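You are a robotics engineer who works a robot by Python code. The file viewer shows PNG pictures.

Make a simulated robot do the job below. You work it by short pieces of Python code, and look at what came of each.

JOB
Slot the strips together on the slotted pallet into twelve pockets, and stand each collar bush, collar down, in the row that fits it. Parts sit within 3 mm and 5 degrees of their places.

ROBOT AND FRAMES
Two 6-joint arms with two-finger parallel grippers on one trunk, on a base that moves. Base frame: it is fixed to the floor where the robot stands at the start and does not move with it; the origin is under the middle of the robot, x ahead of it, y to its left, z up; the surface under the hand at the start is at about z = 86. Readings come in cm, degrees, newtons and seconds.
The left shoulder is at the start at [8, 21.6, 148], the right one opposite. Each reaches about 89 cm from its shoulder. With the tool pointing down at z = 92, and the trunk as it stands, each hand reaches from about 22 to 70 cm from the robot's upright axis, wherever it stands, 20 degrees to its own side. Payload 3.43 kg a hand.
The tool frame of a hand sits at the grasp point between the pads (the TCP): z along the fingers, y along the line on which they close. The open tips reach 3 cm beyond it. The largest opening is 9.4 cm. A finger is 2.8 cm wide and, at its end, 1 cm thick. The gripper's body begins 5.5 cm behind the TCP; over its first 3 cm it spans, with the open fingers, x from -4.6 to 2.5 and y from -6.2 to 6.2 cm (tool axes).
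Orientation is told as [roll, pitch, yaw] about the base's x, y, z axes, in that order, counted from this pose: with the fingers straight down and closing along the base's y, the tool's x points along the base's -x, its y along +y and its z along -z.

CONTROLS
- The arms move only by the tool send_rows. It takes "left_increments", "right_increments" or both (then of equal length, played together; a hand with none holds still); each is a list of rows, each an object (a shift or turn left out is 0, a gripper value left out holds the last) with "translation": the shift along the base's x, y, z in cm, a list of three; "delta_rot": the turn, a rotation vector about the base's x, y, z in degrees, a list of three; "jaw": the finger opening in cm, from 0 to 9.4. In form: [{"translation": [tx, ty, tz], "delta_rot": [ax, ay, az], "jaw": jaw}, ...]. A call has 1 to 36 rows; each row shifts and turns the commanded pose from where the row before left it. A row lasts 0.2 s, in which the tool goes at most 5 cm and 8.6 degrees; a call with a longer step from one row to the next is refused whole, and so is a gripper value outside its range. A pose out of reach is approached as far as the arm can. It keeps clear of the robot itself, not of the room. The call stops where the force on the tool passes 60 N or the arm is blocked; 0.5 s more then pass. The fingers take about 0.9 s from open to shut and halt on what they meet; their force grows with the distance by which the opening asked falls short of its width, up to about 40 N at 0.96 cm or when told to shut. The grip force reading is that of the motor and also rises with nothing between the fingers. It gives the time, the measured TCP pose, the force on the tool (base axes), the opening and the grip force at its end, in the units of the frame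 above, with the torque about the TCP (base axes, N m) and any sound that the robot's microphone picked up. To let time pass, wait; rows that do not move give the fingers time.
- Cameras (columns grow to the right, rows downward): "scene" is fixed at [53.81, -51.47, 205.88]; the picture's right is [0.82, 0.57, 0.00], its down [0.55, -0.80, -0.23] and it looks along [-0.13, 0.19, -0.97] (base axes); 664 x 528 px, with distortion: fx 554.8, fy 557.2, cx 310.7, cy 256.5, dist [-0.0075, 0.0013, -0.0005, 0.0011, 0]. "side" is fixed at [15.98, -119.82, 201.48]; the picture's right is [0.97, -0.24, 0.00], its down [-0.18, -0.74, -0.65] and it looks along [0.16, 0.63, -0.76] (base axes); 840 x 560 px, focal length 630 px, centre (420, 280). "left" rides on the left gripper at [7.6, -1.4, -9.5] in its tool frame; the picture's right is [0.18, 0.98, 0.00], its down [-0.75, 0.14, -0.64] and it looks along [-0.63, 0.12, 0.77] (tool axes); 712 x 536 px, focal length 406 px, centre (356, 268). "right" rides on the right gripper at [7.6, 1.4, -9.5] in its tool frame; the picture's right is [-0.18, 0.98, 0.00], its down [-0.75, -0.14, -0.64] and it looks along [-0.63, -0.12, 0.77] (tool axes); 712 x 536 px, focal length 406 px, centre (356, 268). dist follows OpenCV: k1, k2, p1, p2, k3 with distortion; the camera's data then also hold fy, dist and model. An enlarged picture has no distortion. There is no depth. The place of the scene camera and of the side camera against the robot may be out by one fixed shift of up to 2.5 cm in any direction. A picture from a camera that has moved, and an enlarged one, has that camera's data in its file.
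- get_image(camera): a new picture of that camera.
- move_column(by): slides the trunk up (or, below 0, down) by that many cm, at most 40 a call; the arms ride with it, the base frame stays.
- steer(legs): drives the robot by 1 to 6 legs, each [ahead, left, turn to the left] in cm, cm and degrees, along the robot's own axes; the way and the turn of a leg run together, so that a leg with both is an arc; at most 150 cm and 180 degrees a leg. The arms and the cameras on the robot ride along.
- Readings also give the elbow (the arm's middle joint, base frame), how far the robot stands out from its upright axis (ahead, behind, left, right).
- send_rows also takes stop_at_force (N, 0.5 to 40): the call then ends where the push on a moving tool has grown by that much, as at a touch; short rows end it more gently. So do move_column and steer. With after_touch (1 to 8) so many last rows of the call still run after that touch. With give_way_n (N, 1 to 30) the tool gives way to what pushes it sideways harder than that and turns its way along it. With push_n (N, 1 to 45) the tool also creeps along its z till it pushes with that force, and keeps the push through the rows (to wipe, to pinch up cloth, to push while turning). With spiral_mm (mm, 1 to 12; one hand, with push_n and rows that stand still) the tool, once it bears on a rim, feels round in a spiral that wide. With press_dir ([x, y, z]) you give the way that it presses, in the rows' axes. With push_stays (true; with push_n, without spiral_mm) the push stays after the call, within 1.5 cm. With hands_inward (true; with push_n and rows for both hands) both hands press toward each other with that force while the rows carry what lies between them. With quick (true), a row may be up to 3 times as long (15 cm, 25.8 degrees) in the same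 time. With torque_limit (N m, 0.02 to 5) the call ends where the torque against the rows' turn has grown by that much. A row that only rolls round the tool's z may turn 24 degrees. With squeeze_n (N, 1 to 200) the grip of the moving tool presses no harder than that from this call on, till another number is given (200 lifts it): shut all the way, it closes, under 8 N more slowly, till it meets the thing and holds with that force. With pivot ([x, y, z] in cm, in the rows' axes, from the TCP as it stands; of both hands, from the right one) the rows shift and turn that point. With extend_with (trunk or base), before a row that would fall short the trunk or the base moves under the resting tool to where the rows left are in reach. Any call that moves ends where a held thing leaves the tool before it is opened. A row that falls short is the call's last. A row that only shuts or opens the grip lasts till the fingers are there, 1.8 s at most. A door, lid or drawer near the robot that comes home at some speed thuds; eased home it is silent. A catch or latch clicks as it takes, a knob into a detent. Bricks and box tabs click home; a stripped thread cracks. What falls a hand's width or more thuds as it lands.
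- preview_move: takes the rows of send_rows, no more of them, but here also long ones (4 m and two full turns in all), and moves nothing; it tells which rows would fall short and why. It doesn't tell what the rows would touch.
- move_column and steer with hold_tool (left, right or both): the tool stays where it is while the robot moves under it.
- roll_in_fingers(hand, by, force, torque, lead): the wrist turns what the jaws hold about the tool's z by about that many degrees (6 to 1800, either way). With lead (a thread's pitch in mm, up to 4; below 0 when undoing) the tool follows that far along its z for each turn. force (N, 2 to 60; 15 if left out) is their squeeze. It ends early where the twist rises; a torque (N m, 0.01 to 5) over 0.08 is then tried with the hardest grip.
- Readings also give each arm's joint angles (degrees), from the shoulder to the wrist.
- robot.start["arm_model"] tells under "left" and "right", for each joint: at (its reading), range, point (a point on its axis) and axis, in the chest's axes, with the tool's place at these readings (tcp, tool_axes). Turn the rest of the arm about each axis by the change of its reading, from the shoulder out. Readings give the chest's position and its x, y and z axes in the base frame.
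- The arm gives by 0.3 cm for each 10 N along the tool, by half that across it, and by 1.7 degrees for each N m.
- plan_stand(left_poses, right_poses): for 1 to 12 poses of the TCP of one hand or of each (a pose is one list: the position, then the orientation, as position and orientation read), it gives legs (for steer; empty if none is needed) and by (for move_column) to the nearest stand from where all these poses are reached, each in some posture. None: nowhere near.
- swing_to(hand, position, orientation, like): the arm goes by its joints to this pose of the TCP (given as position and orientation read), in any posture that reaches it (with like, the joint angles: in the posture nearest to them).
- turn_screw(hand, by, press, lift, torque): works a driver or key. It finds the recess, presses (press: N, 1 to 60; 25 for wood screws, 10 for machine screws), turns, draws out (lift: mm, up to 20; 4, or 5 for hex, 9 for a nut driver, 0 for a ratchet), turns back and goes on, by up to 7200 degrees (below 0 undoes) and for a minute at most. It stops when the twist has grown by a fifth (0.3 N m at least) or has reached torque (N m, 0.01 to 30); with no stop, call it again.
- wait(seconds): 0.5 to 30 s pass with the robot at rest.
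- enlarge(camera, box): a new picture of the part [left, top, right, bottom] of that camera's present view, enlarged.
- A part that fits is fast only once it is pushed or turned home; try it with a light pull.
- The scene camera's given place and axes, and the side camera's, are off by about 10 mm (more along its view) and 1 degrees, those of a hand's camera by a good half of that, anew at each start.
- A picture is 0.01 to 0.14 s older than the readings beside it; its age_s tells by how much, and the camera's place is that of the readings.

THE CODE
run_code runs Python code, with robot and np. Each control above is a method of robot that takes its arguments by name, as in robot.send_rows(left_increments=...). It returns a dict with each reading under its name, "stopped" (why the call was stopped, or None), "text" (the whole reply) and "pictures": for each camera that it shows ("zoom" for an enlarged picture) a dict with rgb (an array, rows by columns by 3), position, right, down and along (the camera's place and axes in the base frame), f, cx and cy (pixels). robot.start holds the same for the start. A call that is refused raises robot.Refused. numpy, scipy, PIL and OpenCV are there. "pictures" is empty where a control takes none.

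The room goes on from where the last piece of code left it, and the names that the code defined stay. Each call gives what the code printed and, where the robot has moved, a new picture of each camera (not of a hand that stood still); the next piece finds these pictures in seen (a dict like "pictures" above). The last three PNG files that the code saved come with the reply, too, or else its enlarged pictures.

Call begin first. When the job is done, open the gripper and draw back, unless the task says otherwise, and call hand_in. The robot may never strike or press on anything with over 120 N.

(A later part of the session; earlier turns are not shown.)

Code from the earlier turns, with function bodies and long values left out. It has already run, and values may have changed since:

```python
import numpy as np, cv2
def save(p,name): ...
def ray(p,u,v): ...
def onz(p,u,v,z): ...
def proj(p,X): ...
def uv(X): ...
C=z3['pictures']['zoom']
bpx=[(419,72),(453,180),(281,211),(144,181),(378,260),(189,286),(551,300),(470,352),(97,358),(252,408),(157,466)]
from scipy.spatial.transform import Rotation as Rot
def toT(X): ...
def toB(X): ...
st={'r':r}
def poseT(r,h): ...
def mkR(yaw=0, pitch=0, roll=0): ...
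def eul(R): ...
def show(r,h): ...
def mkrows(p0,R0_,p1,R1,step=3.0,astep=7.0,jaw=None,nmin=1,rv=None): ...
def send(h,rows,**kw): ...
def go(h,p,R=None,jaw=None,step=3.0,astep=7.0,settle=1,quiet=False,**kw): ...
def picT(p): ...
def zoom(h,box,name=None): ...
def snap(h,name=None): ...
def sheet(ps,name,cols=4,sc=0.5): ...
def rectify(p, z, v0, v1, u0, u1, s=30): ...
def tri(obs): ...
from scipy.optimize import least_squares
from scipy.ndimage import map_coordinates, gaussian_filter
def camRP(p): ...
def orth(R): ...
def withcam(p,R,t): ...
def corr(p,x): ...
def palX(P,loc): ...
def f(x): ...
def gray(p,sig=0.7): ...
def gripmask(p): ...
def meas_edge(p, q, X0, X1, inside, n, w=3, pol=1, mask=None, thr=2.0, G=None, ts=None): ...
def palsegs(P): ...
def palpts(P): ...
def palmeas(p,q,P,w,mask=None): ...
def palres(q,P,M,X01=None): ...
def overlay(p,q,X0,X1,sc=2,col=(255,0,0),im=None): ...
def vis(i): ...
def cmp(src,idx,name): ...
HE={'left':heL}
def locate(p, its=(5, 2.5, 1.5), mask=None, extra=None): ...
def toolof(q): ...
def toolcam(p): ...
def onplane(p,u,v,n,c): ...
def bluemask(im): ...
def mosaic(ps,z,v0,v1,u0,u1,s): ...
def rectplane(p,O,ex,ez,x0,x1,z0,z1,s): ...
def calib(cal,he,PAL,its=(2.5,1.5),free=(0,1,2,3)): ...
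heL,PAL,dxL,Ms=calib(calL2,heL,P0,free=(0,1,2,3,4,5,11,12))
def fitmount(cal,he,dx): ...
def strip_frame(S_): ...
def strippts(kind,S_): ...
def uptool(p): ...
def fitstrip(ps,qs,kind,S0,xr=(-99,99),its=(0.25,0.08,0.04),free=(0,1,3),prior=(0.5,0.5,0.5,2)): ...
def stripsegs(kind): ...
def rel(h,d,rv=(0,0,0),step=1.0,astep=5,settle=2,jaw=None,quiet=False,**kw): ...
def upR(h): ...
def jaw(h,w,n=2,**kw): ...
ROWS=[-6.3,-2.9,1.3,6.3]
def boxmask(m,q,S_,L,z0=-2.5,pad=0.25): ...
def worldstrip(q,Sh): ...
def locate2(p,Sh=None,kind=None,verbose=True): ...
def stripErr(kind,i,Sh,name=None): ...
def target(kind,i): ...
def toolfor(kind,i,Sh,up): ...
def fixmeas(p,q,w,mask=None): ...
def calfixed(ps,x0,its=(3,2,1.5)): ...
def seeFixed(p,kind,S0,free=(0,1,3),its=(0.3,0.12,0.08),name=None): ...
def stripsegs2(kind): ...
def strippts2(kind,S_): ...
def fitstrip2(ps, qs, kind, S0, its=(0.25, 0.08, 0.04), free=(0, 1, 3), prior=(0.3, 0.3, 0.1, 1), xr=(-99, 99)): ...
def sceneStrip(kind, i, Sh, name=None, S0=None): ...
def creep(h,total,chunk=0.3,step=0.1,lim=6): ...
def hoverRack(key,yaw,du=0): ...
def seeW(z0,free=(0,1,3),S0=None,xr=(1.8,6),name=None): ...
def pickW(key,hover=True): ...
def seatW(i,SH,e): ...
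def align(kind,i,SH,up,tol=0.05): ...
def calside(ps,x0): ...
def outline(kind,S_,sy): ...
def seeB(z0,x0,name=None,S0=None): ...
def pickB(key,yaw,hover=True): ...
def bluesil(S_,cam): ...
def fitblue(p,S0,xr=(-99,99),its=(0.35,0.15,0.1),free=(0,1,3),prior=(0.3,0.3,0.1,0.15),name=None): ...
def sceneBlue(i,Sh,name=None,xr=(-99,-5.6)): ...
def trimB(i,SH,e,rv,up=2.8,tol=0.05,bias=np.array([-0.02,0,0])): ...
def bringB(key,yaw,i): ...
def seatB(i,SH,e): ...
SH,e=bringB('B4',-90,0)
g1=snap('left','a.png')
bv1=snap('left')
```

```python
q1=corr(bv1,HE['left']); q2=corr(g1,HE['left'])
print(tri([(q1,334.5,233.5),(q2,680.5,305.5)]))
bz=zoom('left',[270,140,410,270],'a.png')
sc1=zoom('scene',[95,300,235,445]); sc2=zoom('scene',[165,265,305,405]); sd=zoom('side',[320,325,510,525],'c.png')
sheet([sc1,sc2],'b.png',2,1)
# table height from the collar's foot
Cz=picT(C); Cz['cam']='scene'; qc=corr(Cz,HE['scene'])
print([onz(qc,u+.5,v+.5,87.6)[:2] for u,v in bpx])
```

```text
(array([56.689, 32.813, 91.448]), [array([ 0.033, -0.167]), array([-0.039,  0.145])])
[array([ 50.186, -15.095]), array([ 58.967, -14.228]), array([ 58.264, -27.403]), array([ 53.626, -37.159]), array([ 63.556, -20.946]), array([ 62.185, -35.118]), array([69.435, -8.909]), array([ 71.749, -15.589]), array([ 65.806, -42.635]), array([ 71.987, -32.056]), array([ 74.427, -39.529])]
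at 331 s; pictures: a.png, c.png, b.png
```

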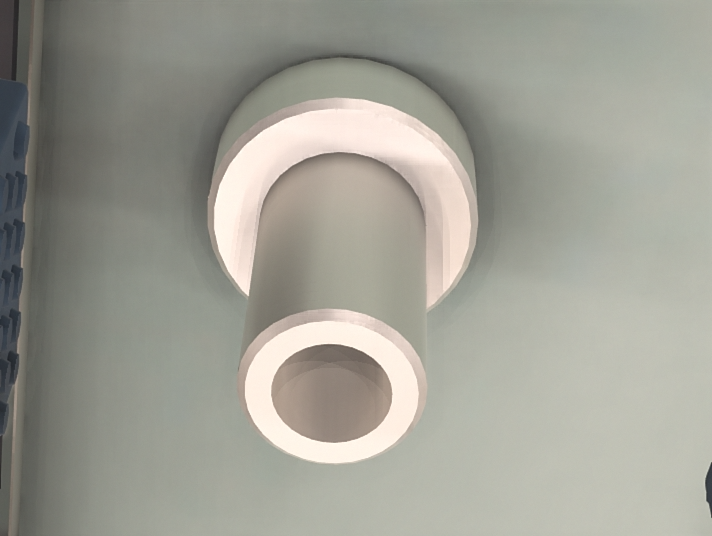

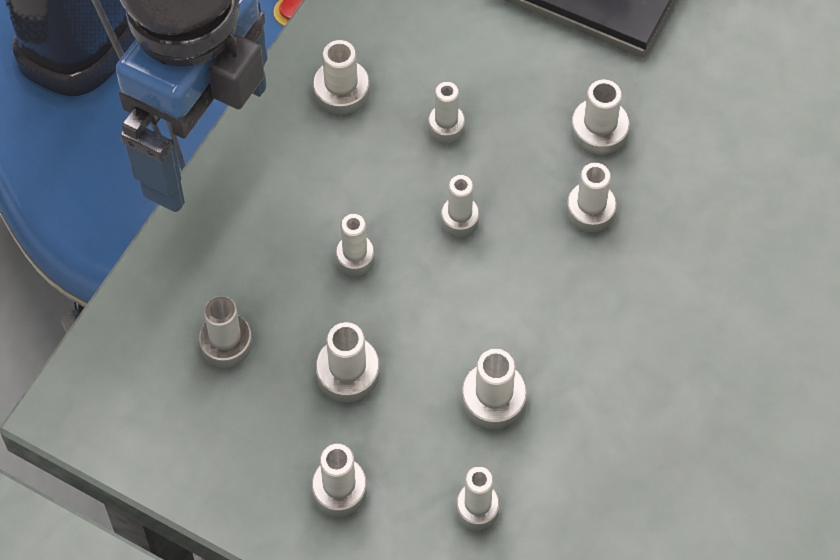

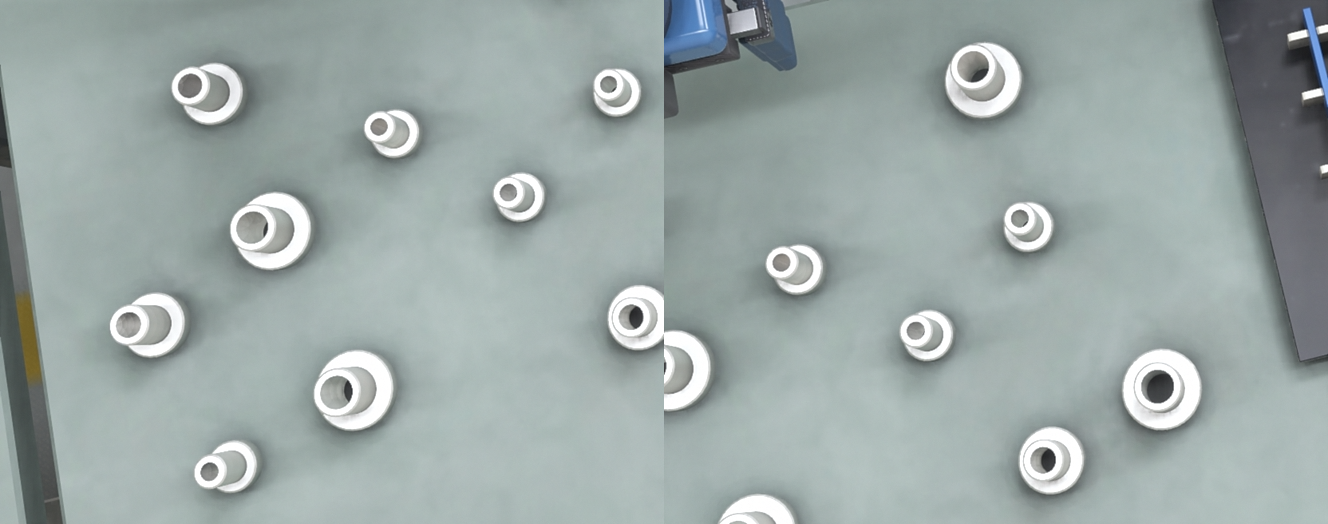

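```python
qb=corr(bz,HE['left'])
def circfit(P):
    A_=np.c_[2*P[:,:2],np.ones(len(P))]; c=np.linalg.lstsq(A_,(P[:,:2]**2).sum(1),rcond=None)[0]
    return c[:2],np.sqrt(c[2]+c[0]**2+c[1]**2)
def cf(q,px,z): return circfit(np.array([onz(q,u+.5,v+.5,z) for u,v in px]))
print('bore',cf(qb,[(271,392),(393,396),(332,344),(333,442)],91.45))
print('ring',cf(qb,[(245,388),(418,392),(332,321),(333,463)],91.45))
for z in (87.3,87.5,87.7): print('collar top',z,cf(qb,[(214,215),(471,222),(342,110),(246,292),(430,298)],z), 'shaft foot',cf(qb,[(260,210),(340,152),(424,212)],z))
for z in (86.3,86.5,86.7): print('foot',z,cf(qb,[(222,130),(343,57),(464,135),(280,72),(410,77)],z))
def fitcircle(p,q,c,z,r,pol,its=(0.25,0.1,0.05),n=36,freez=False,mask=None,thr=6,freer=True):
    # pol=+1: brighter outside
    x=np.array([c[0],c[1],r],float); G=gray(p,0.8); an=np.arange(n)*2*np.pi/n
    sc=np.linalg.norm(np.r_[c[:2],z]-q['position'])/q['f']
    for wi,wc in enumerate(its):
        L=[]
        for a in an:
            e=np.array([np.cos(a),np.sin(a),0]); t=np.array([-e[1],e[0],0]); X=np.r_[x[:2],z]+x[2]*e
            for _,px,nn,g in meas_edge(p,q,X,X+t,-e,0,max(1.5,wc/sc),pol,mask,thr,G,[0]): L.append(onz(q,*px,z)[:2])
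        P=np.array(L)
        if len(P)<8: return x,len(P),9
        def f(y):
            res=(np.linalg.norm(P-y[:2],axis=1)-y[2])/(0.06 if wi==0 else 0.015)
            return np.r_[np.sign(res)*np.sqrt(2*np.log1p(res**2/2)),(y[2]-r)/(0.3 if freer else 0.01)]
        x=least_squares(f,x).x
    return x,len(P),np.median(np.abs(np.linalg.norm(P-x[:2],axis=1)-x[2]))
sc0=zoom('scene',[90,260,310,450]); qs0=corr(sc0,HE['scene'])
cls=['L','S','S','M','S','L','L','M','M','L','S']
guess={'S':(1.35,0.45),'M':(1.7,0.6),'L':(2.1,0.75)}
BU=[]
for (u,v),k in zip(bpx,cls):
    c=onz(qc,u+.5,v+.5,87.5); best=None
    for p in (sc1,sc2):
        q=corr(p,HE['scene']); px=proj(q,c)[0]
        if 45<px[0]<620 and 45<px[1]<480: best=(p,q)
    p,q=best
    x,n,e_=fitcircle(p,q,c,87.5,guess[k][0],-1,its=(0.3,0.15,0.08))
    y,n2,e2=fitcircle(p,q,x,91.45,guess[k][1],1,its=(0.25,0.12,0.07))
    print(k,x,n,'%.3f'%e_,'|',y,n2,'%.3f'%e2); BU.append((k,(x[:2]+y[:2])/2))
```

```text
bore (array([56.827, 32.825]), np.float64(0.7026178672944741))
ring (array([56.831, 32.82 ]), np.float64(1.0069571035696792))
collar top 87.3 (array([56.988, 32.823]), np.float64(1.7149580312071295)) shaft foot (array([57.027, 32.843]), np.float64(1.1359361677249455))
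collar top 87.5 (array([56.873, 32.811]), np.float64(1.6978187176778823)) shaft foot (array([56.912, 32.83 ]), np.float64(1.1245836064542982))
collar top 87.7 (array([56.759, 32.798]), np.float64(1.6806794041470656)) shaft foot (array([56.797, 32.817]), np.float64(1.113231045179022))
foot 86.3 (array([56.85 , 32.796]), np.float64(1.8069593622314846))
foot 86.5 (array([56.742, 32.784]), np.float64(1.7897600375702507))
foot 86.7 (array([56.634, 32.772]), np.float64(1.7725607129120367))
L [ 50.17  -15.085   2.153] 36 0.012 | [ 50.133 -15.081   0.874] 36 0.001
S [ 58.938 -14.279   1.341] 32 0.012 | [ 58.925 -14.261   0.477] 36 0.002
S [ 58.295 -27.294   1.339] 28 0.011 | [ 58.289 -27.274   0.475] 36 0.002
M [ 53.588 -37.23    1.762] 29 0.005 | [ 53.569 -37.234   0.676] 36 0.001
S [ 63.553 -20.913   1.356] 31 0.010 | [ 63.531 -20.908   0.478] 36 0.003
L [ 62.158 -35.086   2.161] 31 0.005 | [ 62.138 -35.097   0.877] 36 0.002
L [69.399 -8.917  2.158] 36 0.008 | [69.373 -8.926  0.869] 36 0.002
M [ 71.74  -15.647   1.75 ] 36 0.010 | [ 71.711 -15.646   0.673] 36 0.002
M [ 65.789 -42.545   1.76 ] 29 0.007 | [ 65.768 -42.559   0.678] 36 0.001
L [ 71.946 -32.055   2.16 ] 34 0.004 | [ 71.921 -32.071   0.876] 36 0.003
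S [ 74.441 -39.436   1.361] 29 0.009 | [ 74.42  -39.453   0.475] 36 0.002
at 331 s; pictures: 446_zoom.png
```

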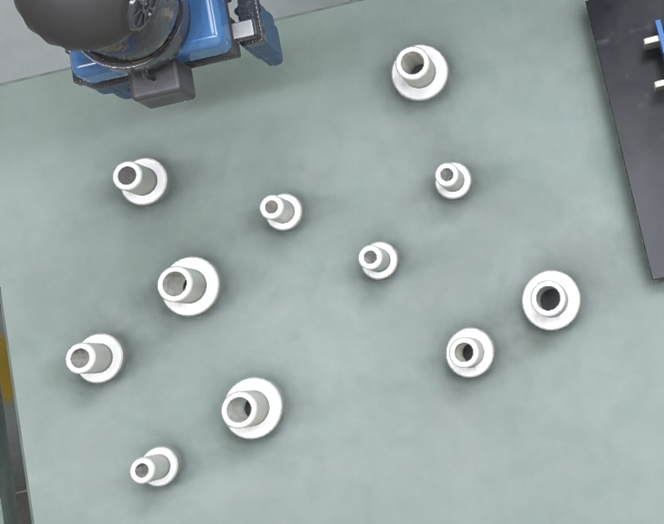

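```python
DIM={'S':(1.4,0.9,0.5),'M':(1.8,1.1,0.7),'L':(2.2,1.3,0.9)}
HB=5.05; HC=1.15; ZT=86.4
ROWOF={'S':0,'M':1,'L':2}
def pocket(k,j):
    i=ROWOF[k]; return palX(PAL,[(ROWS[i]+ROWS[i+1])/2,5*j-7.5,0])[0]
inpocket=[]
def gridsegs():
    sg=[]
    for a in ROWS:
        for s in(-1,1):
            for b0,b1 in [(5*j-9.5,5*j-5.5) for j in range(4)]+[(-11.2,-10.5),(10.5,11.2)]:
                sg.append(([a+s*.2,b0,2.5],[a+s*.2,b1,2.5],[-s,0,0],max(1,int((b1-b0)*1.5)),'W'))
    for j in range(5):
        b=5*j-10
        for s in(-1,1):
            for a0,a1 in [(ROWS[i]+.5,ROWS[i+1]-.5) for i in range(3)]+[(-7.5,-6.8),(6.8,7.5)]:
                sg.append(([a0,b+s*.2,2.5],[a1,b+s*.2,2.5],[0,-s,0],max(1,int((a1-a0)*1.5)),'B'))
    for s_ in palsegs(PAL)[:4]: sg.append(([*s_[0],0],[*s_[1],0],[*s_[2],0],14,'o'))
    return palX(PAL,[s[0] for s in sg]),palX(PAL,[s[1] for s in sg]),sg
GX0,GX1,GS=gridsegs()
def cylmask(m,q,c,k,pad=0.2):
    an=np.arange(16)*np.pi/8; Rc,rs,rb=DIM[k]
    for rr,z0,z1 in((Rc+pad,0,HC),(rs+pad,HC,HB+pad)):
        P=np.array([[c[0]+rr*np.cos(a),c[1]+rr*np.sin(a),c[2]+z] for a in an for z in(z0,z1)])
        if ((P-q['position'])@q['along']).min()<1: continue
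        cv2.fillConvexPoly(m,cv2.convexHull(np.clip(proj(q,P),-5000,5000).astype(np.int32)),1)
def handmask(p,w):
    H,W=p['rgb'].shape[:2]; m=np.zeros((H,W),np.uint8); q=uptool(p)
    for s in(-1,1):
        for y0,y1,z0,z1,hx in((w/2-.1,w/2+1.15,-2.8,0,1.55),(w/2-.1,w/2+1.7,-0.9,3,1.6),(w/2-.1,w/2+2.0,2.5,5.5,1.7)):
            P=np.array([[x,s*y,z] for x in(-hx,hx) for y in(y0,y1) for z in(z0,z1)])
            cv2.fillConvexPoly(m,cv2.convexHull(proj(q,P).astype(np.int32)),1)
    poly=[(0,345),(712,418),(712,536),(0,536)] if p['cam']=='left' else [(0,400),(712,322),(712,536),(0,536)]
    cv2.fillPoly(m,[np.array(poly,np.int32)],1)
    return cv2.dilate(m,np.ones((7,7),np.uint8))
def gridmeas(p,q,w,mask):
    im=p['rgb'].astype(float)
    if 'GB' not in p: p['GB']=gaussian_filter(im[...,2]-0.5*im[...,0],0.7)
    L=[]
    for j,s_ in enumerate(GS):
        ins=np.array(s_[2],float); sil=(q['position']-GX0[j])@ins>0
        if s_[4]=='o':
            if not sil: continue
            ts=[t for t in (np.arange(14)+.5)/14 if abs(t-.5)>0.3] if s_[2][0]==-1 else None
            m=meas_edge(p,q,GX0[j],GX1[j],ins,s_[3],w,1,mask,15,ts=ts); wt=.7
        else:
            if not sil and w>3: continue
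            m=meas_edge(p,q,GX0[j],GX1[j],ins,s_[3],w,-1,mask,10 if sil else 7,G=None if s_[4]=='W' else p['GB']); wt=1 if sil else .7
        L+=[(j,t,*px,*nn,wt) for t,px,nn,g in m]
    return np.array(L)
def locgrid(p,held=None,its=(7,4,2,1.5),prior=(0.1,0.08),name=None):
    q0=corr(p,HE[p['cam']]); d=np.zeros(6)
    m=handmask(p,p['read'][p['cam']+'_width'])
    for k,c in inpocket: cylmask(m,q0,c,k)
    if held is not None: cylmask(m,uptool(p),held[1],held[0])
    for wi,w in enumerate(its):
        M=gridmeas(p,corr(q0,d),w,m>0)
        def f(x):
            res=palres(corr(q0,x),None,M,(GX0,GX1))/(1.5 if wi==0 else 0.5)
            return np.r_[np.sign(res)*np.sqrt(2*np.log1p(res**2/2)),x[:3]/prior[0],x[3:]/prior[1]]
        d=least_squares(f,d).x
    q=corr(q0,d); q['n']=len(M); q['d']=d; q['med']=np.median(np.abs(palres(q,None,M,(GX0,GX1)))); q['M']=M; q['mask']=m
    if name:
        im=overlay(p,q,GX0,GX1); 
        for x in M: cv2.circle(im,(int(x[2]*2),int(x[3]*2)),2,(0,255,0),-1)
        save(im,name)
    return q
for p,nm in((g1,'a.png'),(bv1,'b.png')):
    q=locgrid(p,name=nm); print(q['n'],q['med'],q['d'],toolof(q)[0],p['tcp'][0])
```

```text
189 0.24407715798114415 [ 0.025  0.1    0.08  -0.032 -0.125 -0.057] [51.952 13.633 97.728] [51.971 13.584 97.84 ]
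78 0.3240523899602872 [ 0.056 -0.034  0.131  0.087 -0.131  0.047] [52.817 32.88  97.872] [52.882 32.825 97.92 ]
at 331 s; pictures: a.png, b.png
```

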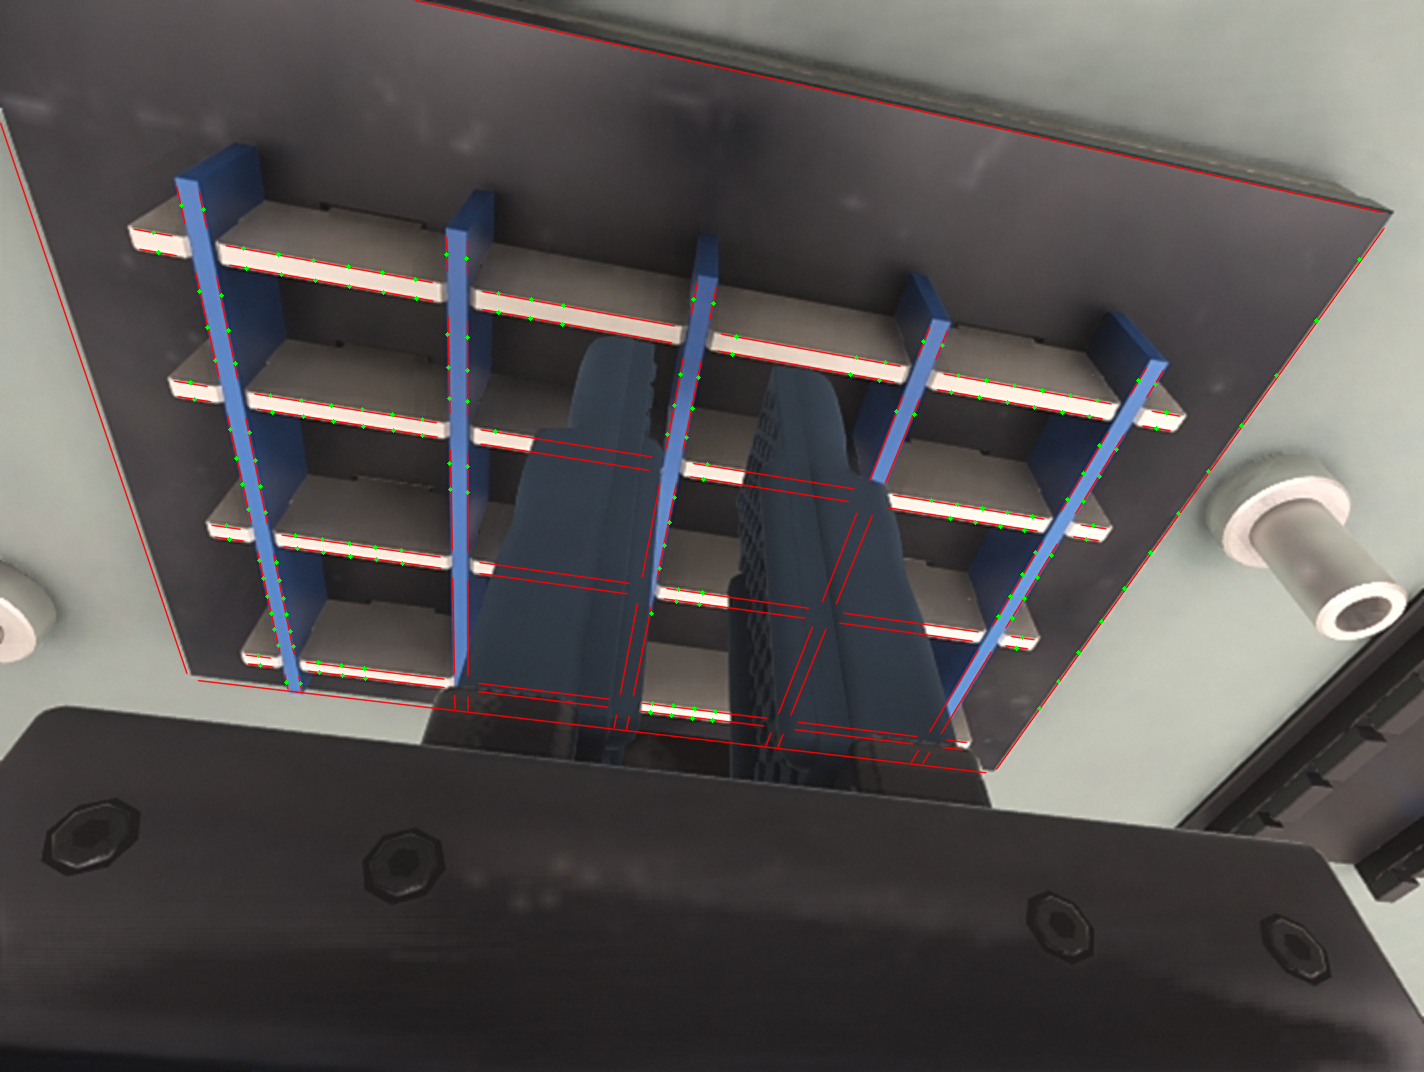

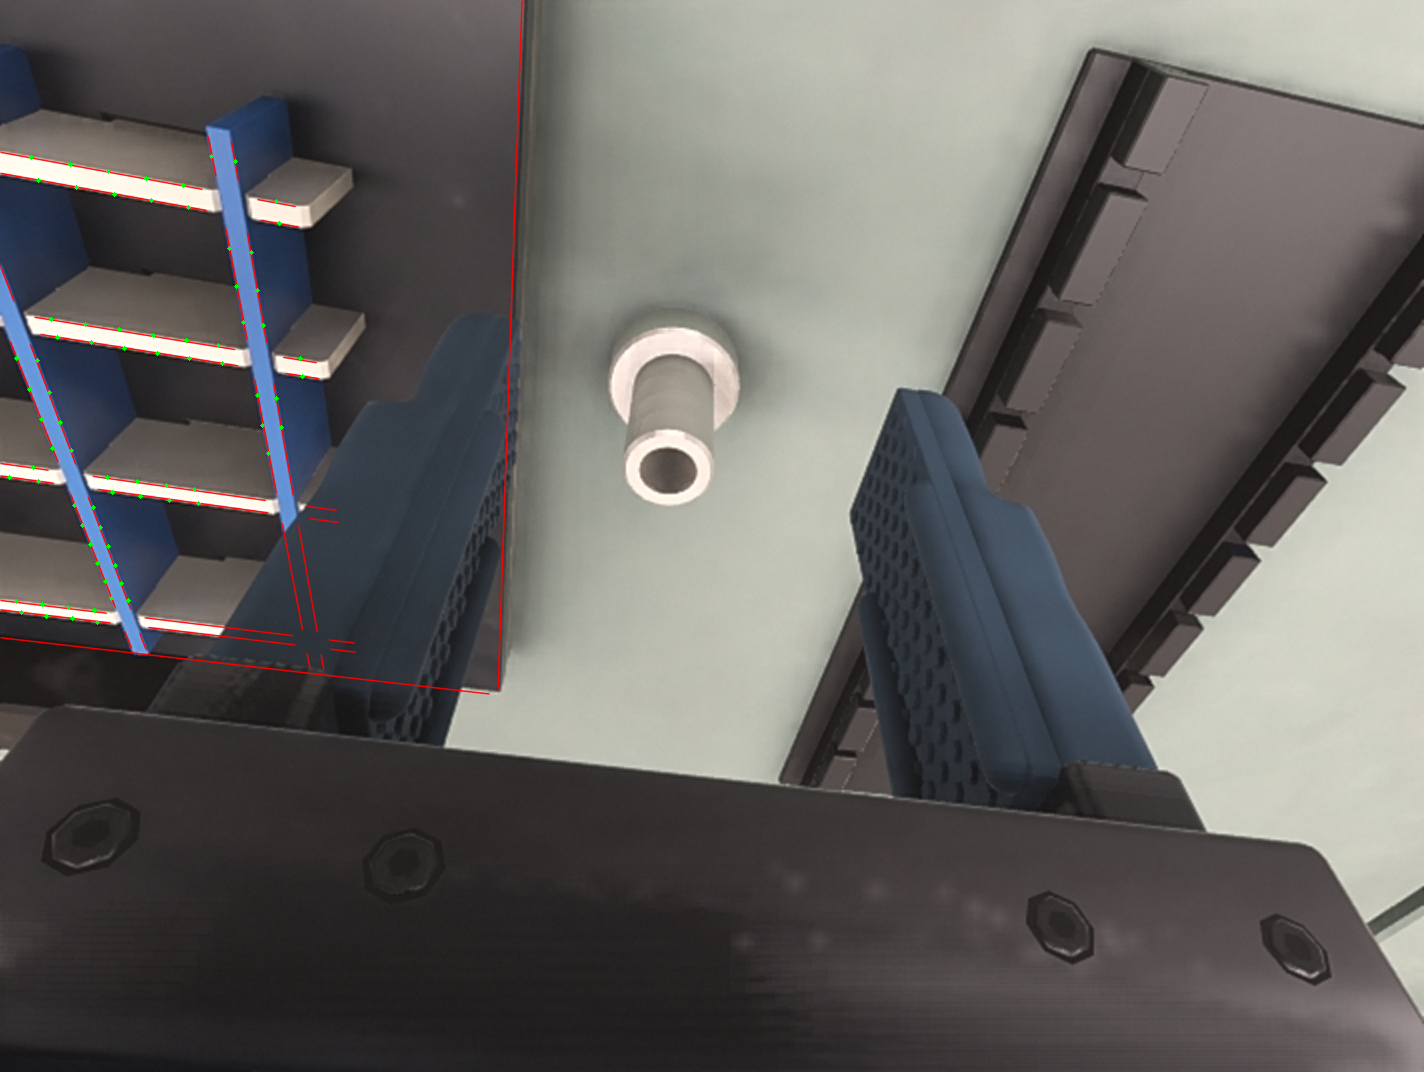

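```python
def zoomq(z,q):
    R,t=camRP(q); return withcam(z,R,t)
def bushrings(k):
    Rc,rs,rb=DIM[k]; return [(rb,HB,1),(rs-0.1,HB,-1),(Rc-0.1,HC,-1)]
def ringmeas(p,q,c,k,wc,rings,which=(0,1,2),mask=None,n=40):
    G=gray(p,0.8); L=[]; rs=DIM[k][1]
    for ri in which:
        r_,h_,pol=rings[ri]; sc=np.linalg.norm(np.r_[c[:2],c[2]+h_]-q['position'])/q['f']
        for a in np.arange(n)*2*np.pi/n:
            e=np.array([np.cos(a),np.sin(a),0]); t=np.array([-e[1],e[0],0]); X=np.r_[c[:2],c[2]+h_]+r_*e
            if ri==2:   # hidden by the shaft?
                d=q['position']-X; ss=np.linspace(0,(HB-HC+.2)/d[2],12)[:,None]
                if np.linalg.norm((X+ss*d)[:,:2]-c[:2],axis=1).min()<rs+0.15: continue
            if mask is not None and mask(X): continue
            for _,px,nn,g in meas_edge(p,q,X,X+t,-e,0,max(1.5,wc/sc),pol,None,5,G,[0]): L.append((ri,a,*px,*nn,sc))
    return np.array(L).reshape(-1,7)
def ringres(q,c,rings,M):
    ri=M[:,0].astype(int); r_=np.array([x[0] for x in rings])[ri]; h_=np.array([x[1] for x in rings])[ri]
    X=np.stack([c[0]+r_*np.cos(M[:,1]),c[1]+r_*np.sin(M[:,1]),c[2]+h_],1)
    return ((proj(q,X)-M[:,2:4])*M[:,4:6]).sum(1)*M[:,6]
def rho(res): return np.sign(res)*np.sqrt(2*np.log1p(res**2/2))
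def ringlines(c,rings,n=48):
    an=np.arange(n+1)*2*np.pi/n; A_=[];B_=[]
    for r_,h_,_ in rings:
        P=np.stack([c[0]+r_*np.cos(an),c[1]+r_*np.sin(an),c[2]+h_+0*an],1); A_+=list(P[:-1:2]); B_+=list(P[1::2])
    return np.array(A_),np.array(B_)
qa=zoomq(bz,locgrid(bv1))
r=go('left',[56.75,32.85,95.3],mkR(0),jaw=3.6,settle=3)
bv2=snap('left'); bz2=zoom('left',[250,60,470,225]); qb2=zoomq(bz2,locgrid(bv2)); print(toolof(qb2)[0])
y=np.array([56.75,32.83,91.45,87.55,0.7,1.0,1.7])
def unp(y): return np.array([y[0],y[1],0]),[(y[4],y[2],1),(y[5],y[2],-1),(y[6],y[3],-1)]
for wc,wh in((0.2,(0,2)),(0.08,(0,1,2)),(0.04,(0,1,2))):
    c,rg=unp(y); Ms=[ringmeas(p,q,c,'M',wc,rg,wh) for p,q in((bz,qa),(bz2,qb2))]
    y=least_squares(lambda y_:np.r_[rho(np.concatenate([ringres(q,*unp(y_),M) for q,M in zip((qa,qb2),Ms)])/(wc/4)),(y_-y)*0.5],y).x
    print(y,[len(M) for M in Ms])
sheet([overlay(bz,qa,*ringlines(*unp(y)),sc=1),overlay(bz2,qb2,*ringlines(*unp(y)),sc=1)],'a.png',2,1)
```

```text
left p [56.584 32.909 95.34 ] rpy [-0.2 -0.3  0.1] F [-0.398 -0.756  0.4  ] T [0.007 0.007 0.01 ] w 3.64 g 0.1 stop None
[56.556 33.012 95.203]
[56.63  32.873 91.448 87.656  0.691  1.     1.704] [59, 60]
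[56.624 32.868 91.46  87.664  0.695  0.999  1.698] [106, 98]
[56.621 32.867 91.465 87.665  0.695  0.999  1.696] [106, 99]
at 332 s; pictures: scene, left, side, a.png
```

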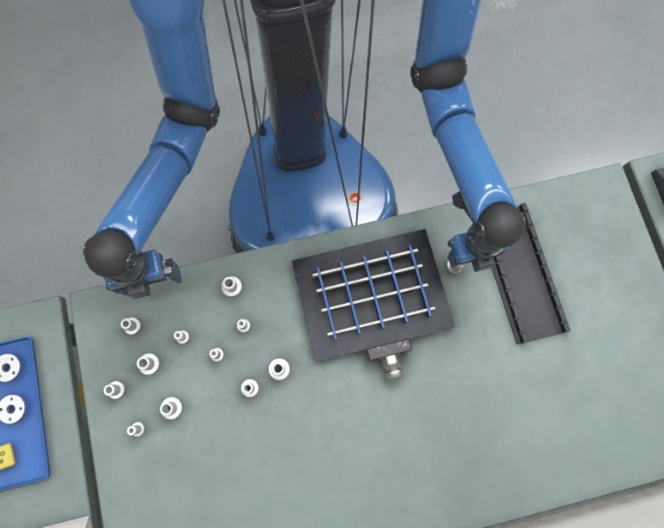

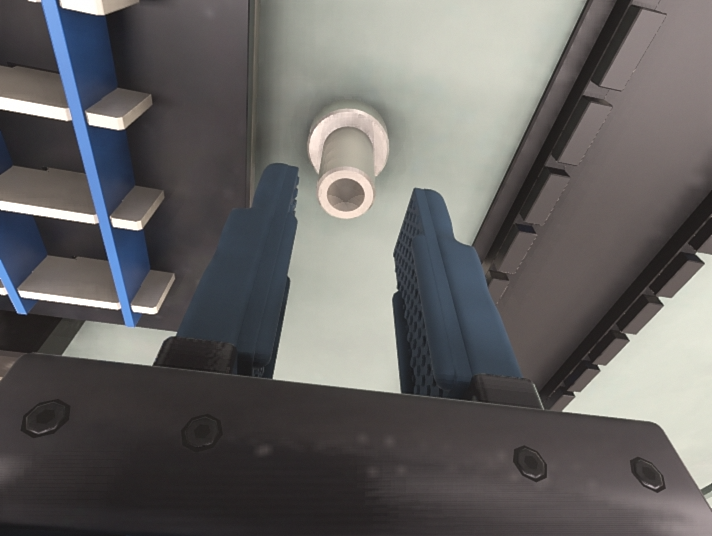

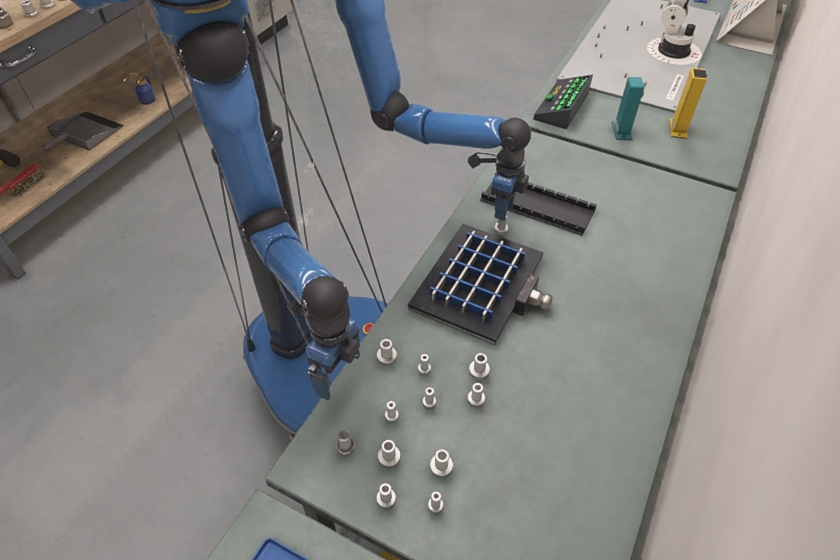

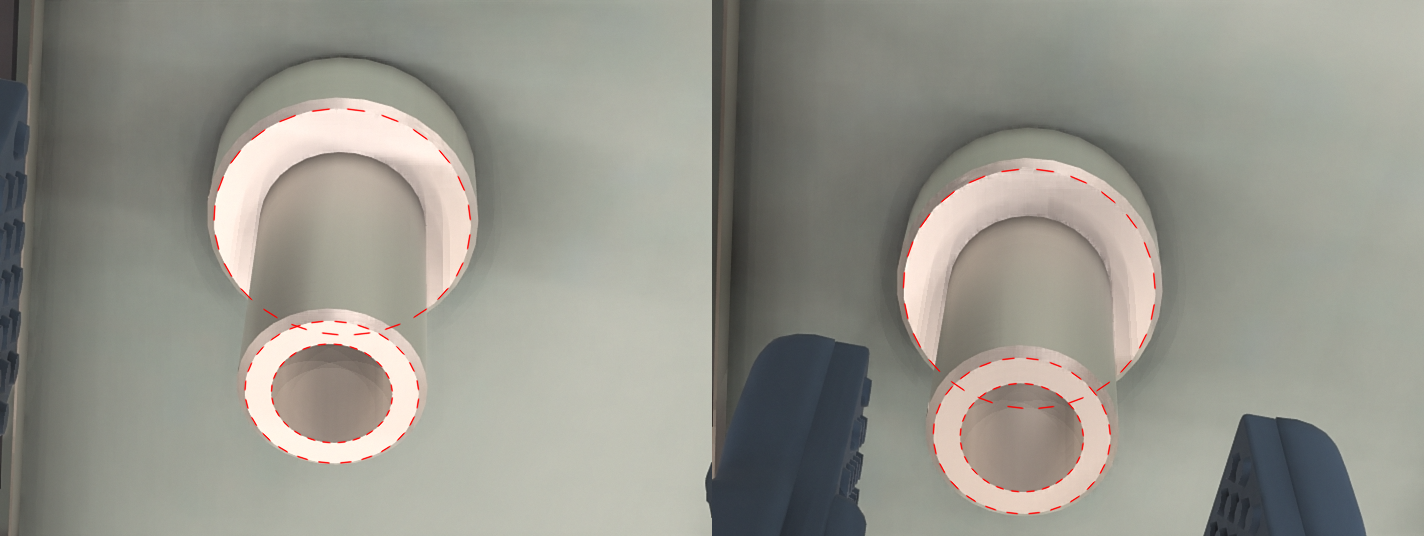

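```python
HB=5.0; HC=1.2; ZT=86.46; GZ=-5.54
YMID={'left':-0.035}
def fitbush(z,q,k,c0,w=None,its=((0.35,(0,)),(0.15,(0,2)),(0.06,(0,1,2)),(0.04,(0,1,2))),zsd=0.1,name=None):
    rg=bushrings(k); c=np.array(c0,float); c0=c.copy(); mk=None
    if w is not None:
        def mk(X):   # hidden by a finger?
            d=q['position']-X; P=X+np.linspace(0,0.75,60)[:,None]*d
            ay=np.abs(P[:,1]-YMID[z['cam']])
            return np.any((np.abs(P[:,0])<1.6)&(ay>w/2-0.08)&(ay<w/2+1.7)&(P[:,2]>-2.8))
    for wc,wh in its:
        M=ringmeas(z,q,c,k,wc,rg,wh,mk)
        c=least_squares(lambda x:np.r_[rho(ringres(q,x,rg,M)/max(wc/4,0.012)),(x-c0)/[.3,.3,zsd/4]],c).x
    res=ringres(q,c,rg,M)
    print('  bush',k,c,'n',[int((M[:,0]==i).sum()) for i in range(3)],'med %.3f'%np.median(np.abs(res)))
    ok=np.median(np.abs(res))<0.015 and len(M)>25
    im=overlay(z,q,*ringlines(c,rg),sc=1); st['im']=im
    if name: save(im,name)
    return c,ok
def bestpose(h,p=None):
    if p is None: p=snap(h)
    a,Ra=poseT(st['r'],h); b_,Rb=toolof(corr(p,HE[h]))
    return (a+b_)/2,Rot.from_matrix([Ra,Rb]).mean().as_matrix()
def seeBush(h,k,c0,zsd=0.1,w=None):
    px=proj(uptool({'cam':h,'f':405.7,'cx':356.,'cy':268.}),np.array(c0)+[0,0,3.3])[0]
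    z=zoom(h,[px[0]-115,px[1]-86,px[0]+115,px[1]+86])
    return fitbush(z,uptool(z),k,c0,w=st['r'][h+'_width'],zsd=zsd)
FU=np.diag([1.,-1,-1])
def pickBush(h,k,P,hover=True):
    w=2*DIM[k][1]+1.4; ims=[]
    if hover:
        p0=poseT(st['r'],h)[0]
        if p0[2]<97.4: r=rel(h,[0,0,98-p0[2]],step=2,settle=0,quiet=True)
        r=go(h,[P[0],P[1],98],mkR(0),jaw=w,step=3.5,settle=0,quiet=True)
        r=rel(h,np.r_[P[:2],95.3]-poseT(r,h)[0],step=1.5,settle=3)
    pt,Rt=bestpose(h); Ru=Rt@FU
    c,ok=seeBush(h,k,(np.r_[P[:2],ZT]-pt)@Ru); ims.append(st['im'])
    assert ok and np.abs(c[:2]).max()<0.8
    r=rel(h,Ru@(c-[0,YMID[h],GZ]),step=0.5,stop_at_force=6,settle=3)
    assert not r['stopped']
    for it in range(3):
        pt,Rt=bestpose(h); Ru=Rt@FU
        c,ok=seeBush(h,k,[0,YMID[h],ZT-pt[2]])
        assert ok
        d=c-[0,YMID[h],GZ]
        if abs(d[0])<0.2 and abs(d[1])<0.12 and abs(d[2])<0.25: break
        r=rel(h,Ru@d*0.85,settle=3,stop_at_force=6)
    r=jaw(h,0,3)
    assert abs(r[h+'_width']-2*DIM[k][1])<0.4
    r=rel(h,[0,0,1.0],step=0.5,settle=0,quiet=True)
    r=rel(h,[0,0,100.3-pt[2]-1.0],step=2,settle=2)
    c,ok=seeBush(h,k,[c[0],YMID[h],c[2]],zsd=0.05); ims.append(st['im'])
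    sheet(ims,'b.png',2,1)
    return c,ok
def bushErr(h,k,j,cH,name=None):
    p=snap(h); q=locgrid(p,(k,cH),name=None); pt,Rt=toolof(q); Ru=Rt@FU
    X=pt+Ru@cH; e=pocket(k,j)-X
    pr,Rr=p['tcp']
    print('  to go',e,'(readings',pocket(k,j)-pr-Rr@FU@cH,') tilt',np.degrees(Ru[:2,2]),'n',q['n'],'med %.2f'%q['med'],'d',q['d'])
    if name:
        im=overlay(p,q,GX0,GX1); save(overlay(p,uptool(p),*ringlines(cH,bushrings(k)),im=im,col=(0,255,0)),name)
    assert q['n']>40 and q['med']<0.6
    return e
def overPocket(h,k,j,cH,tol=0.045):
    Rt=mkR(PAL[3]); T=pocket(k,j)-Rt@FU@cH
    r=go(h,[T[0],T[1],100.3],Rt,step=3,settle=1,quiet=True)
    r=rel(h,T+[0,0,3.8]-poseT(r,h)[0],step=1.0,settle=3)
    e=bushErr(h,k,j,cH)
    assert np.abs(e[:2]).max()<0.55
    for it in range(6):
        r=rel(h,e+[0,0,2.8] if it==0 else [e[0]*.8,e[1]*.8,0],step=0.4,settle=3,stop_at_force=5,quiet=True)
        assert not r['stopped']
        e=bushErr(h,k,j,cH,'a.png')
        if abs(e[0])<tol and abs(e[1])<(tol if k=='L' else 0.07): break
    return e
cH,ok=pickBush('left','M',[56.62,32.87],hover=False)
assert ok
e=overPocket('left','M',3,cH)
zz=zoom('side',[445,225,535,295],'c.png')
```

```text
bush M [-0.085  0.112 -8.806] n [40, 37, 22] med 0.003
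left p [56.949 32.846 92.02 ] rpy [-0.2 -0.2  0.1] F [ 0.597  0.532 -0.3  ] T [-0.015 -0.013 -0.01 ] w 3.64 g 0.0 stop None
  bush M [ 0.172  0.044 -5.498] n [40, 35, 20] med 0.003
left p [56.963 32.845 91.97 ] rpy [-0.3 -0.2 -0.2] F [0.149 0.133 0.6  ] T [ 0.041 -0.031 -0.02 ] w 2.08 g 40.1 stop None
left p [ 56.961  32.937 100.17 ] rpy [-0.3 -0.2 -0.2] F [-0.008 -0.141 -1.5  ] T [ 0.006 -0.022  0.   ] w 2.08 g 39.8 stop None
  bush M [ 0.155 -0.044 -5.474] n [32, 16, 6] med 0.003
left p [58.126 20.957 97.78 ] rpy [-0.  -0.1  0.4] F [-0.151  1.071 -1.7  ] T [-0.007  0.007  0.01 ] w 2.08 g 40.5 stop None
  to go [ 0.003  0.073 -3.7  ] (readings [-0.147  0.167 -3.742] ) tilt [-0.16  -0.197] n 176 med 0.23 d [ 0.089  0.083  0.043 -0.071 -0.097  0.083]
  to go [-0.08  -0.034 -2.843] (readings [-0.078  0.014 -2.952] ) tilt [-0.119 -0.206] n 173 med 0.23 d [ 0.002  0.033  0.155  0.127  0.041 -0.06 ]
  to go [ 0.047 -0.023 -2.812] (readings [ 0.055 -0.015 -2.892] ) tilt [-0.074 -0.183] n 173 med 0.24 d [ 0.046  0.099  0.125  0.04  -0.093  0.069]
  to go [ 0.042 -0.017 -2.817] (readings [ 0.048 -0.007 -2.892] ) tilt [-0.084 -0.183] n 173 med 0.23 d [ 0.042  0.097  0.124  0.039 -0.083  0.073]
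at 344 s; pictures: scene, left, side, b.png, a.png, c.png
```

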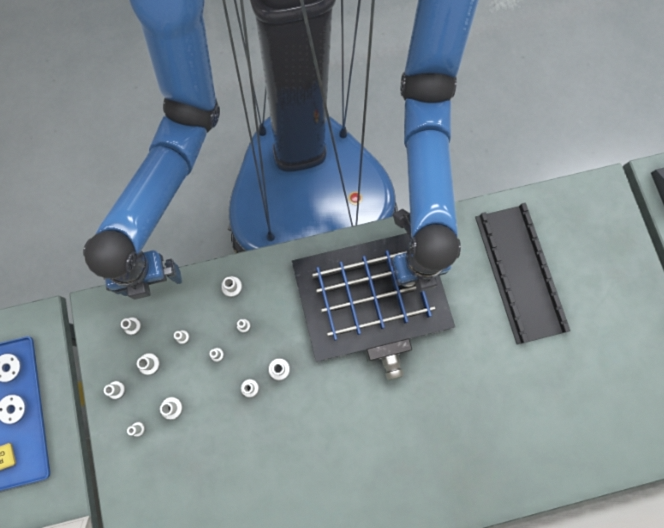

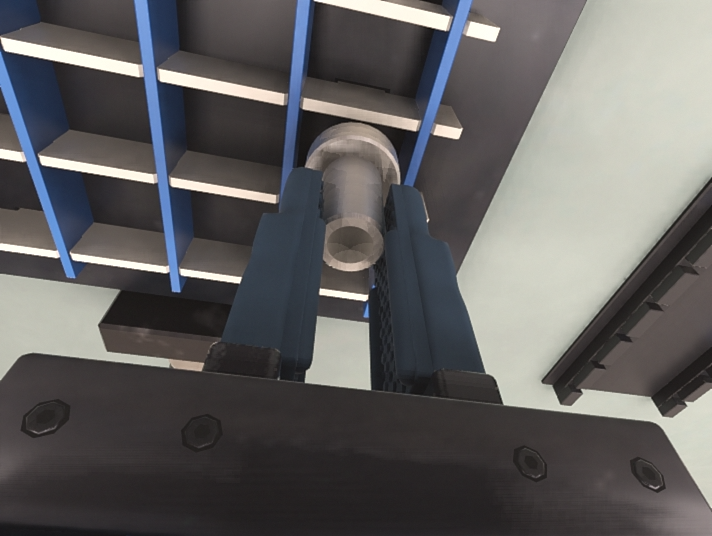

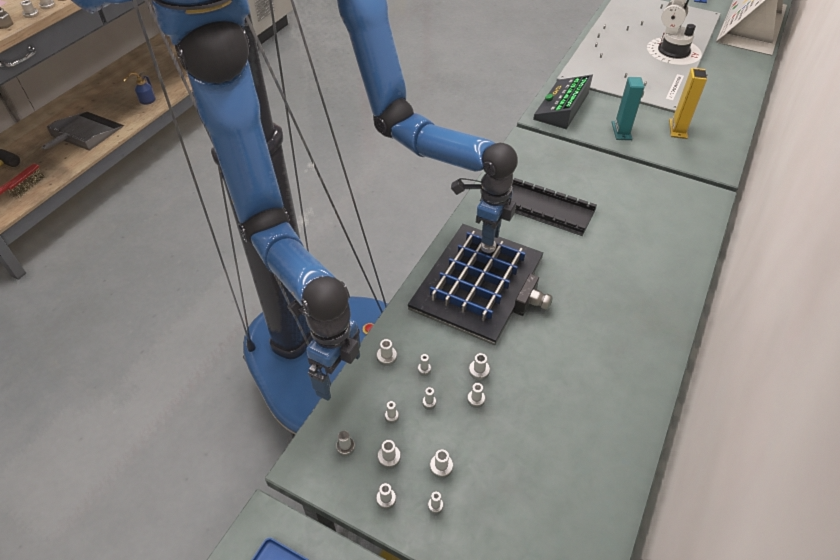

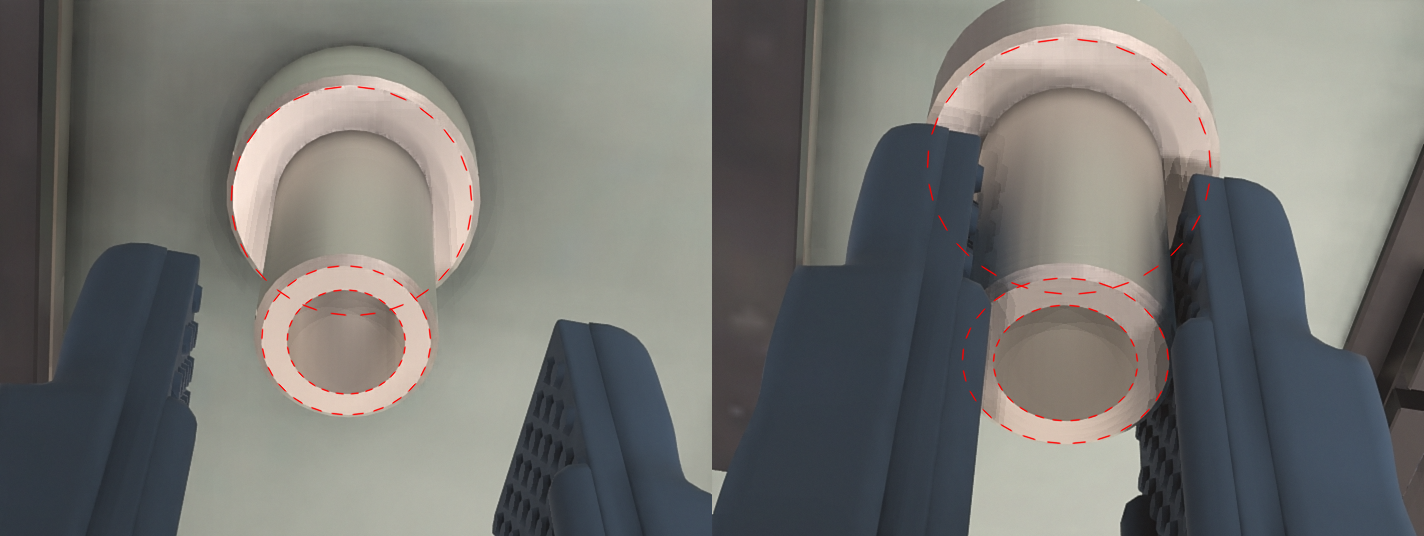

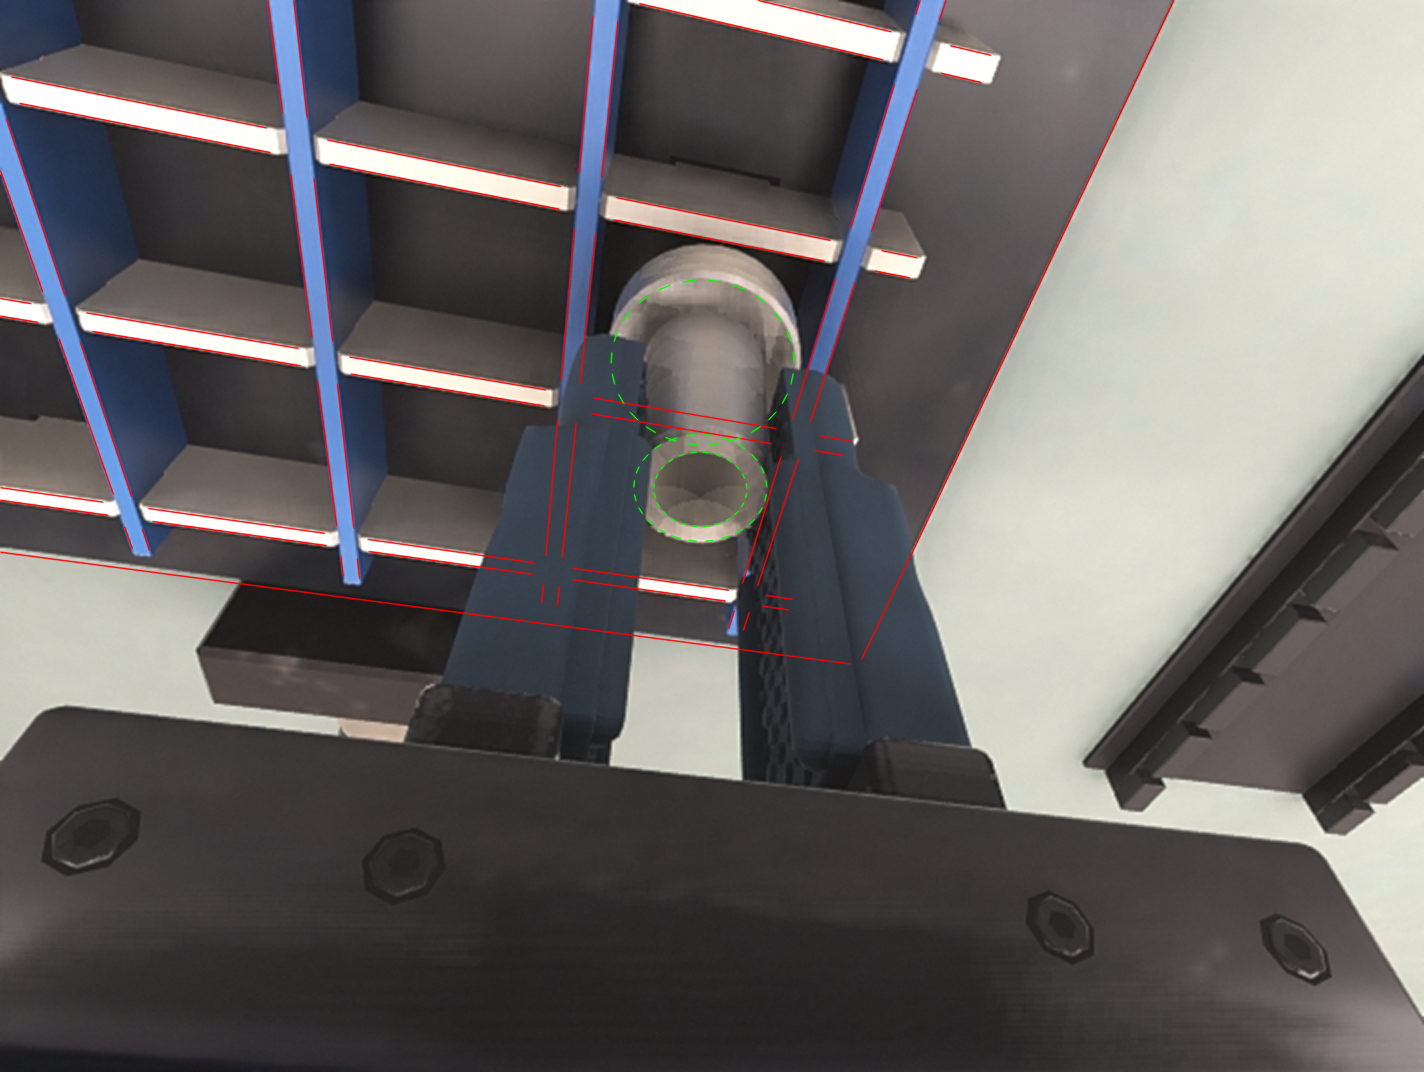

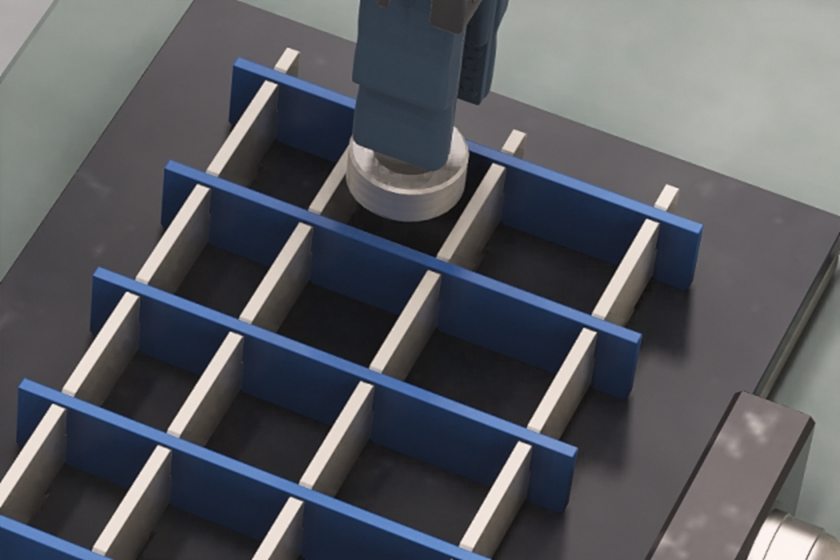

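```python
def dropIn(h,k,j,cH,e):
    r=rel(h,[e[0]*.5,e[1]*.5,e[2]+1.2],step=0.1,settle=2,stop_at_force=4)
    e=bushErr(h,k,j,cH)
    if r['stopped']: return False
    r=rel(h,[e[0]*.8,e[1]*.8,e[2]+0.4],step=0.15,settle=2,stop_at_force=5,quiet=True)
    e=bushErr(h,k,j,cH)
    if r['stopped'] and e[2]<-0.2: return False
    r=rel(h,[e[0]*.6,e[1]*.6,e[2]-0.5],step=0.08,settle=2,stop_at_force=4)
    e=bushErr(h,k,j,cH)
    if not r['stopped'] or e[2]<-0.2 or np.abs(e[:2]).max()>0.16: return False
    r=jaw(h,2*DIM[k][1]+0.7,2)
    r=rel(h,[0,0,3.6],step=0.9,settle=0,quiet=True,stop_at_force=6)
    inpocket.append((k,pocket(k,j)))
    return True
print(dropIn('left','M',3,cH,e))
r=rel('left',[0,0,0.5],settle=3)
p=snap('left'); q=locgrid(p); z=zoom('left',[250,60,470,225])
c,ok=fitbush(z,zoomq(z,q),'M',pocket('M',3),name='a.png'); print(c-pocket('M',3))
```

```text
left p [58.014 20.977 95.1  ] rpy [-0.  -0.1  0.4] F [ 0.008  0.141 -0.8  ] T [ 0.05   0.004 -0.02 ] w 2.08 g 39.8 stop None
  to go [-0.002 -0.009 -1.046] (readings [-0.035  0.146 -1.062] ) tilt [-0.099 -0.211] n 152 med 0.21 d [ 0.073  0.131  0.119  0.012 -0.007  0.115]
  to go [-0.067 -0.015 -0.433] (readings [-0.261  0.039 -0.532] ) tilt [-0.144 -0.196] n 149 med 0.22 d [ 0.134  0.06   0.086 -0.119 -0.188 -0.026]
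left p [58.051 21.011 94.18 ] rpy [-0.  -0.1  0.4] F [-0.19  -0.839 -2.1  ] T [ 0.014 -0.001  0.   ] w 2.08 g 40.2 stop stopped in row 9 (left hand): the force on the tool changed by as much as was asked; the commanded pose now lies on the row's line, as far along as the tool got
  to go [-0.049  0.037 -0.033] (readings [-0.072  0.113 -0.142] ) tilt [-0.085 -0.213] n 145 med 0.23 d [ 0.079  0.104  0.109  0.05  -0.071  0.168]
left p [57.983 21.057 94.09 ] rpy [-0.  -0.1  0.4] F [-0.191  0.365  0.2  ] T [-0.021  0.008  0.04 ] w 2.9 g 0.0 stop None
True
left p [57.967 20.909 98.22 ] rpy [-0.  -0.1  0.4] F [-0.125  0.291 -0.4  ] T [-0.008 -0.021  0.   ] w 2.9 g 0.1 stop None
  bush M [57.776 21.124 88.6  ] n [40, 25, 20] med 0.003
[-0.058 -0.043  0.037]
at 356 s; pictures: scene, left, side, a.png
```

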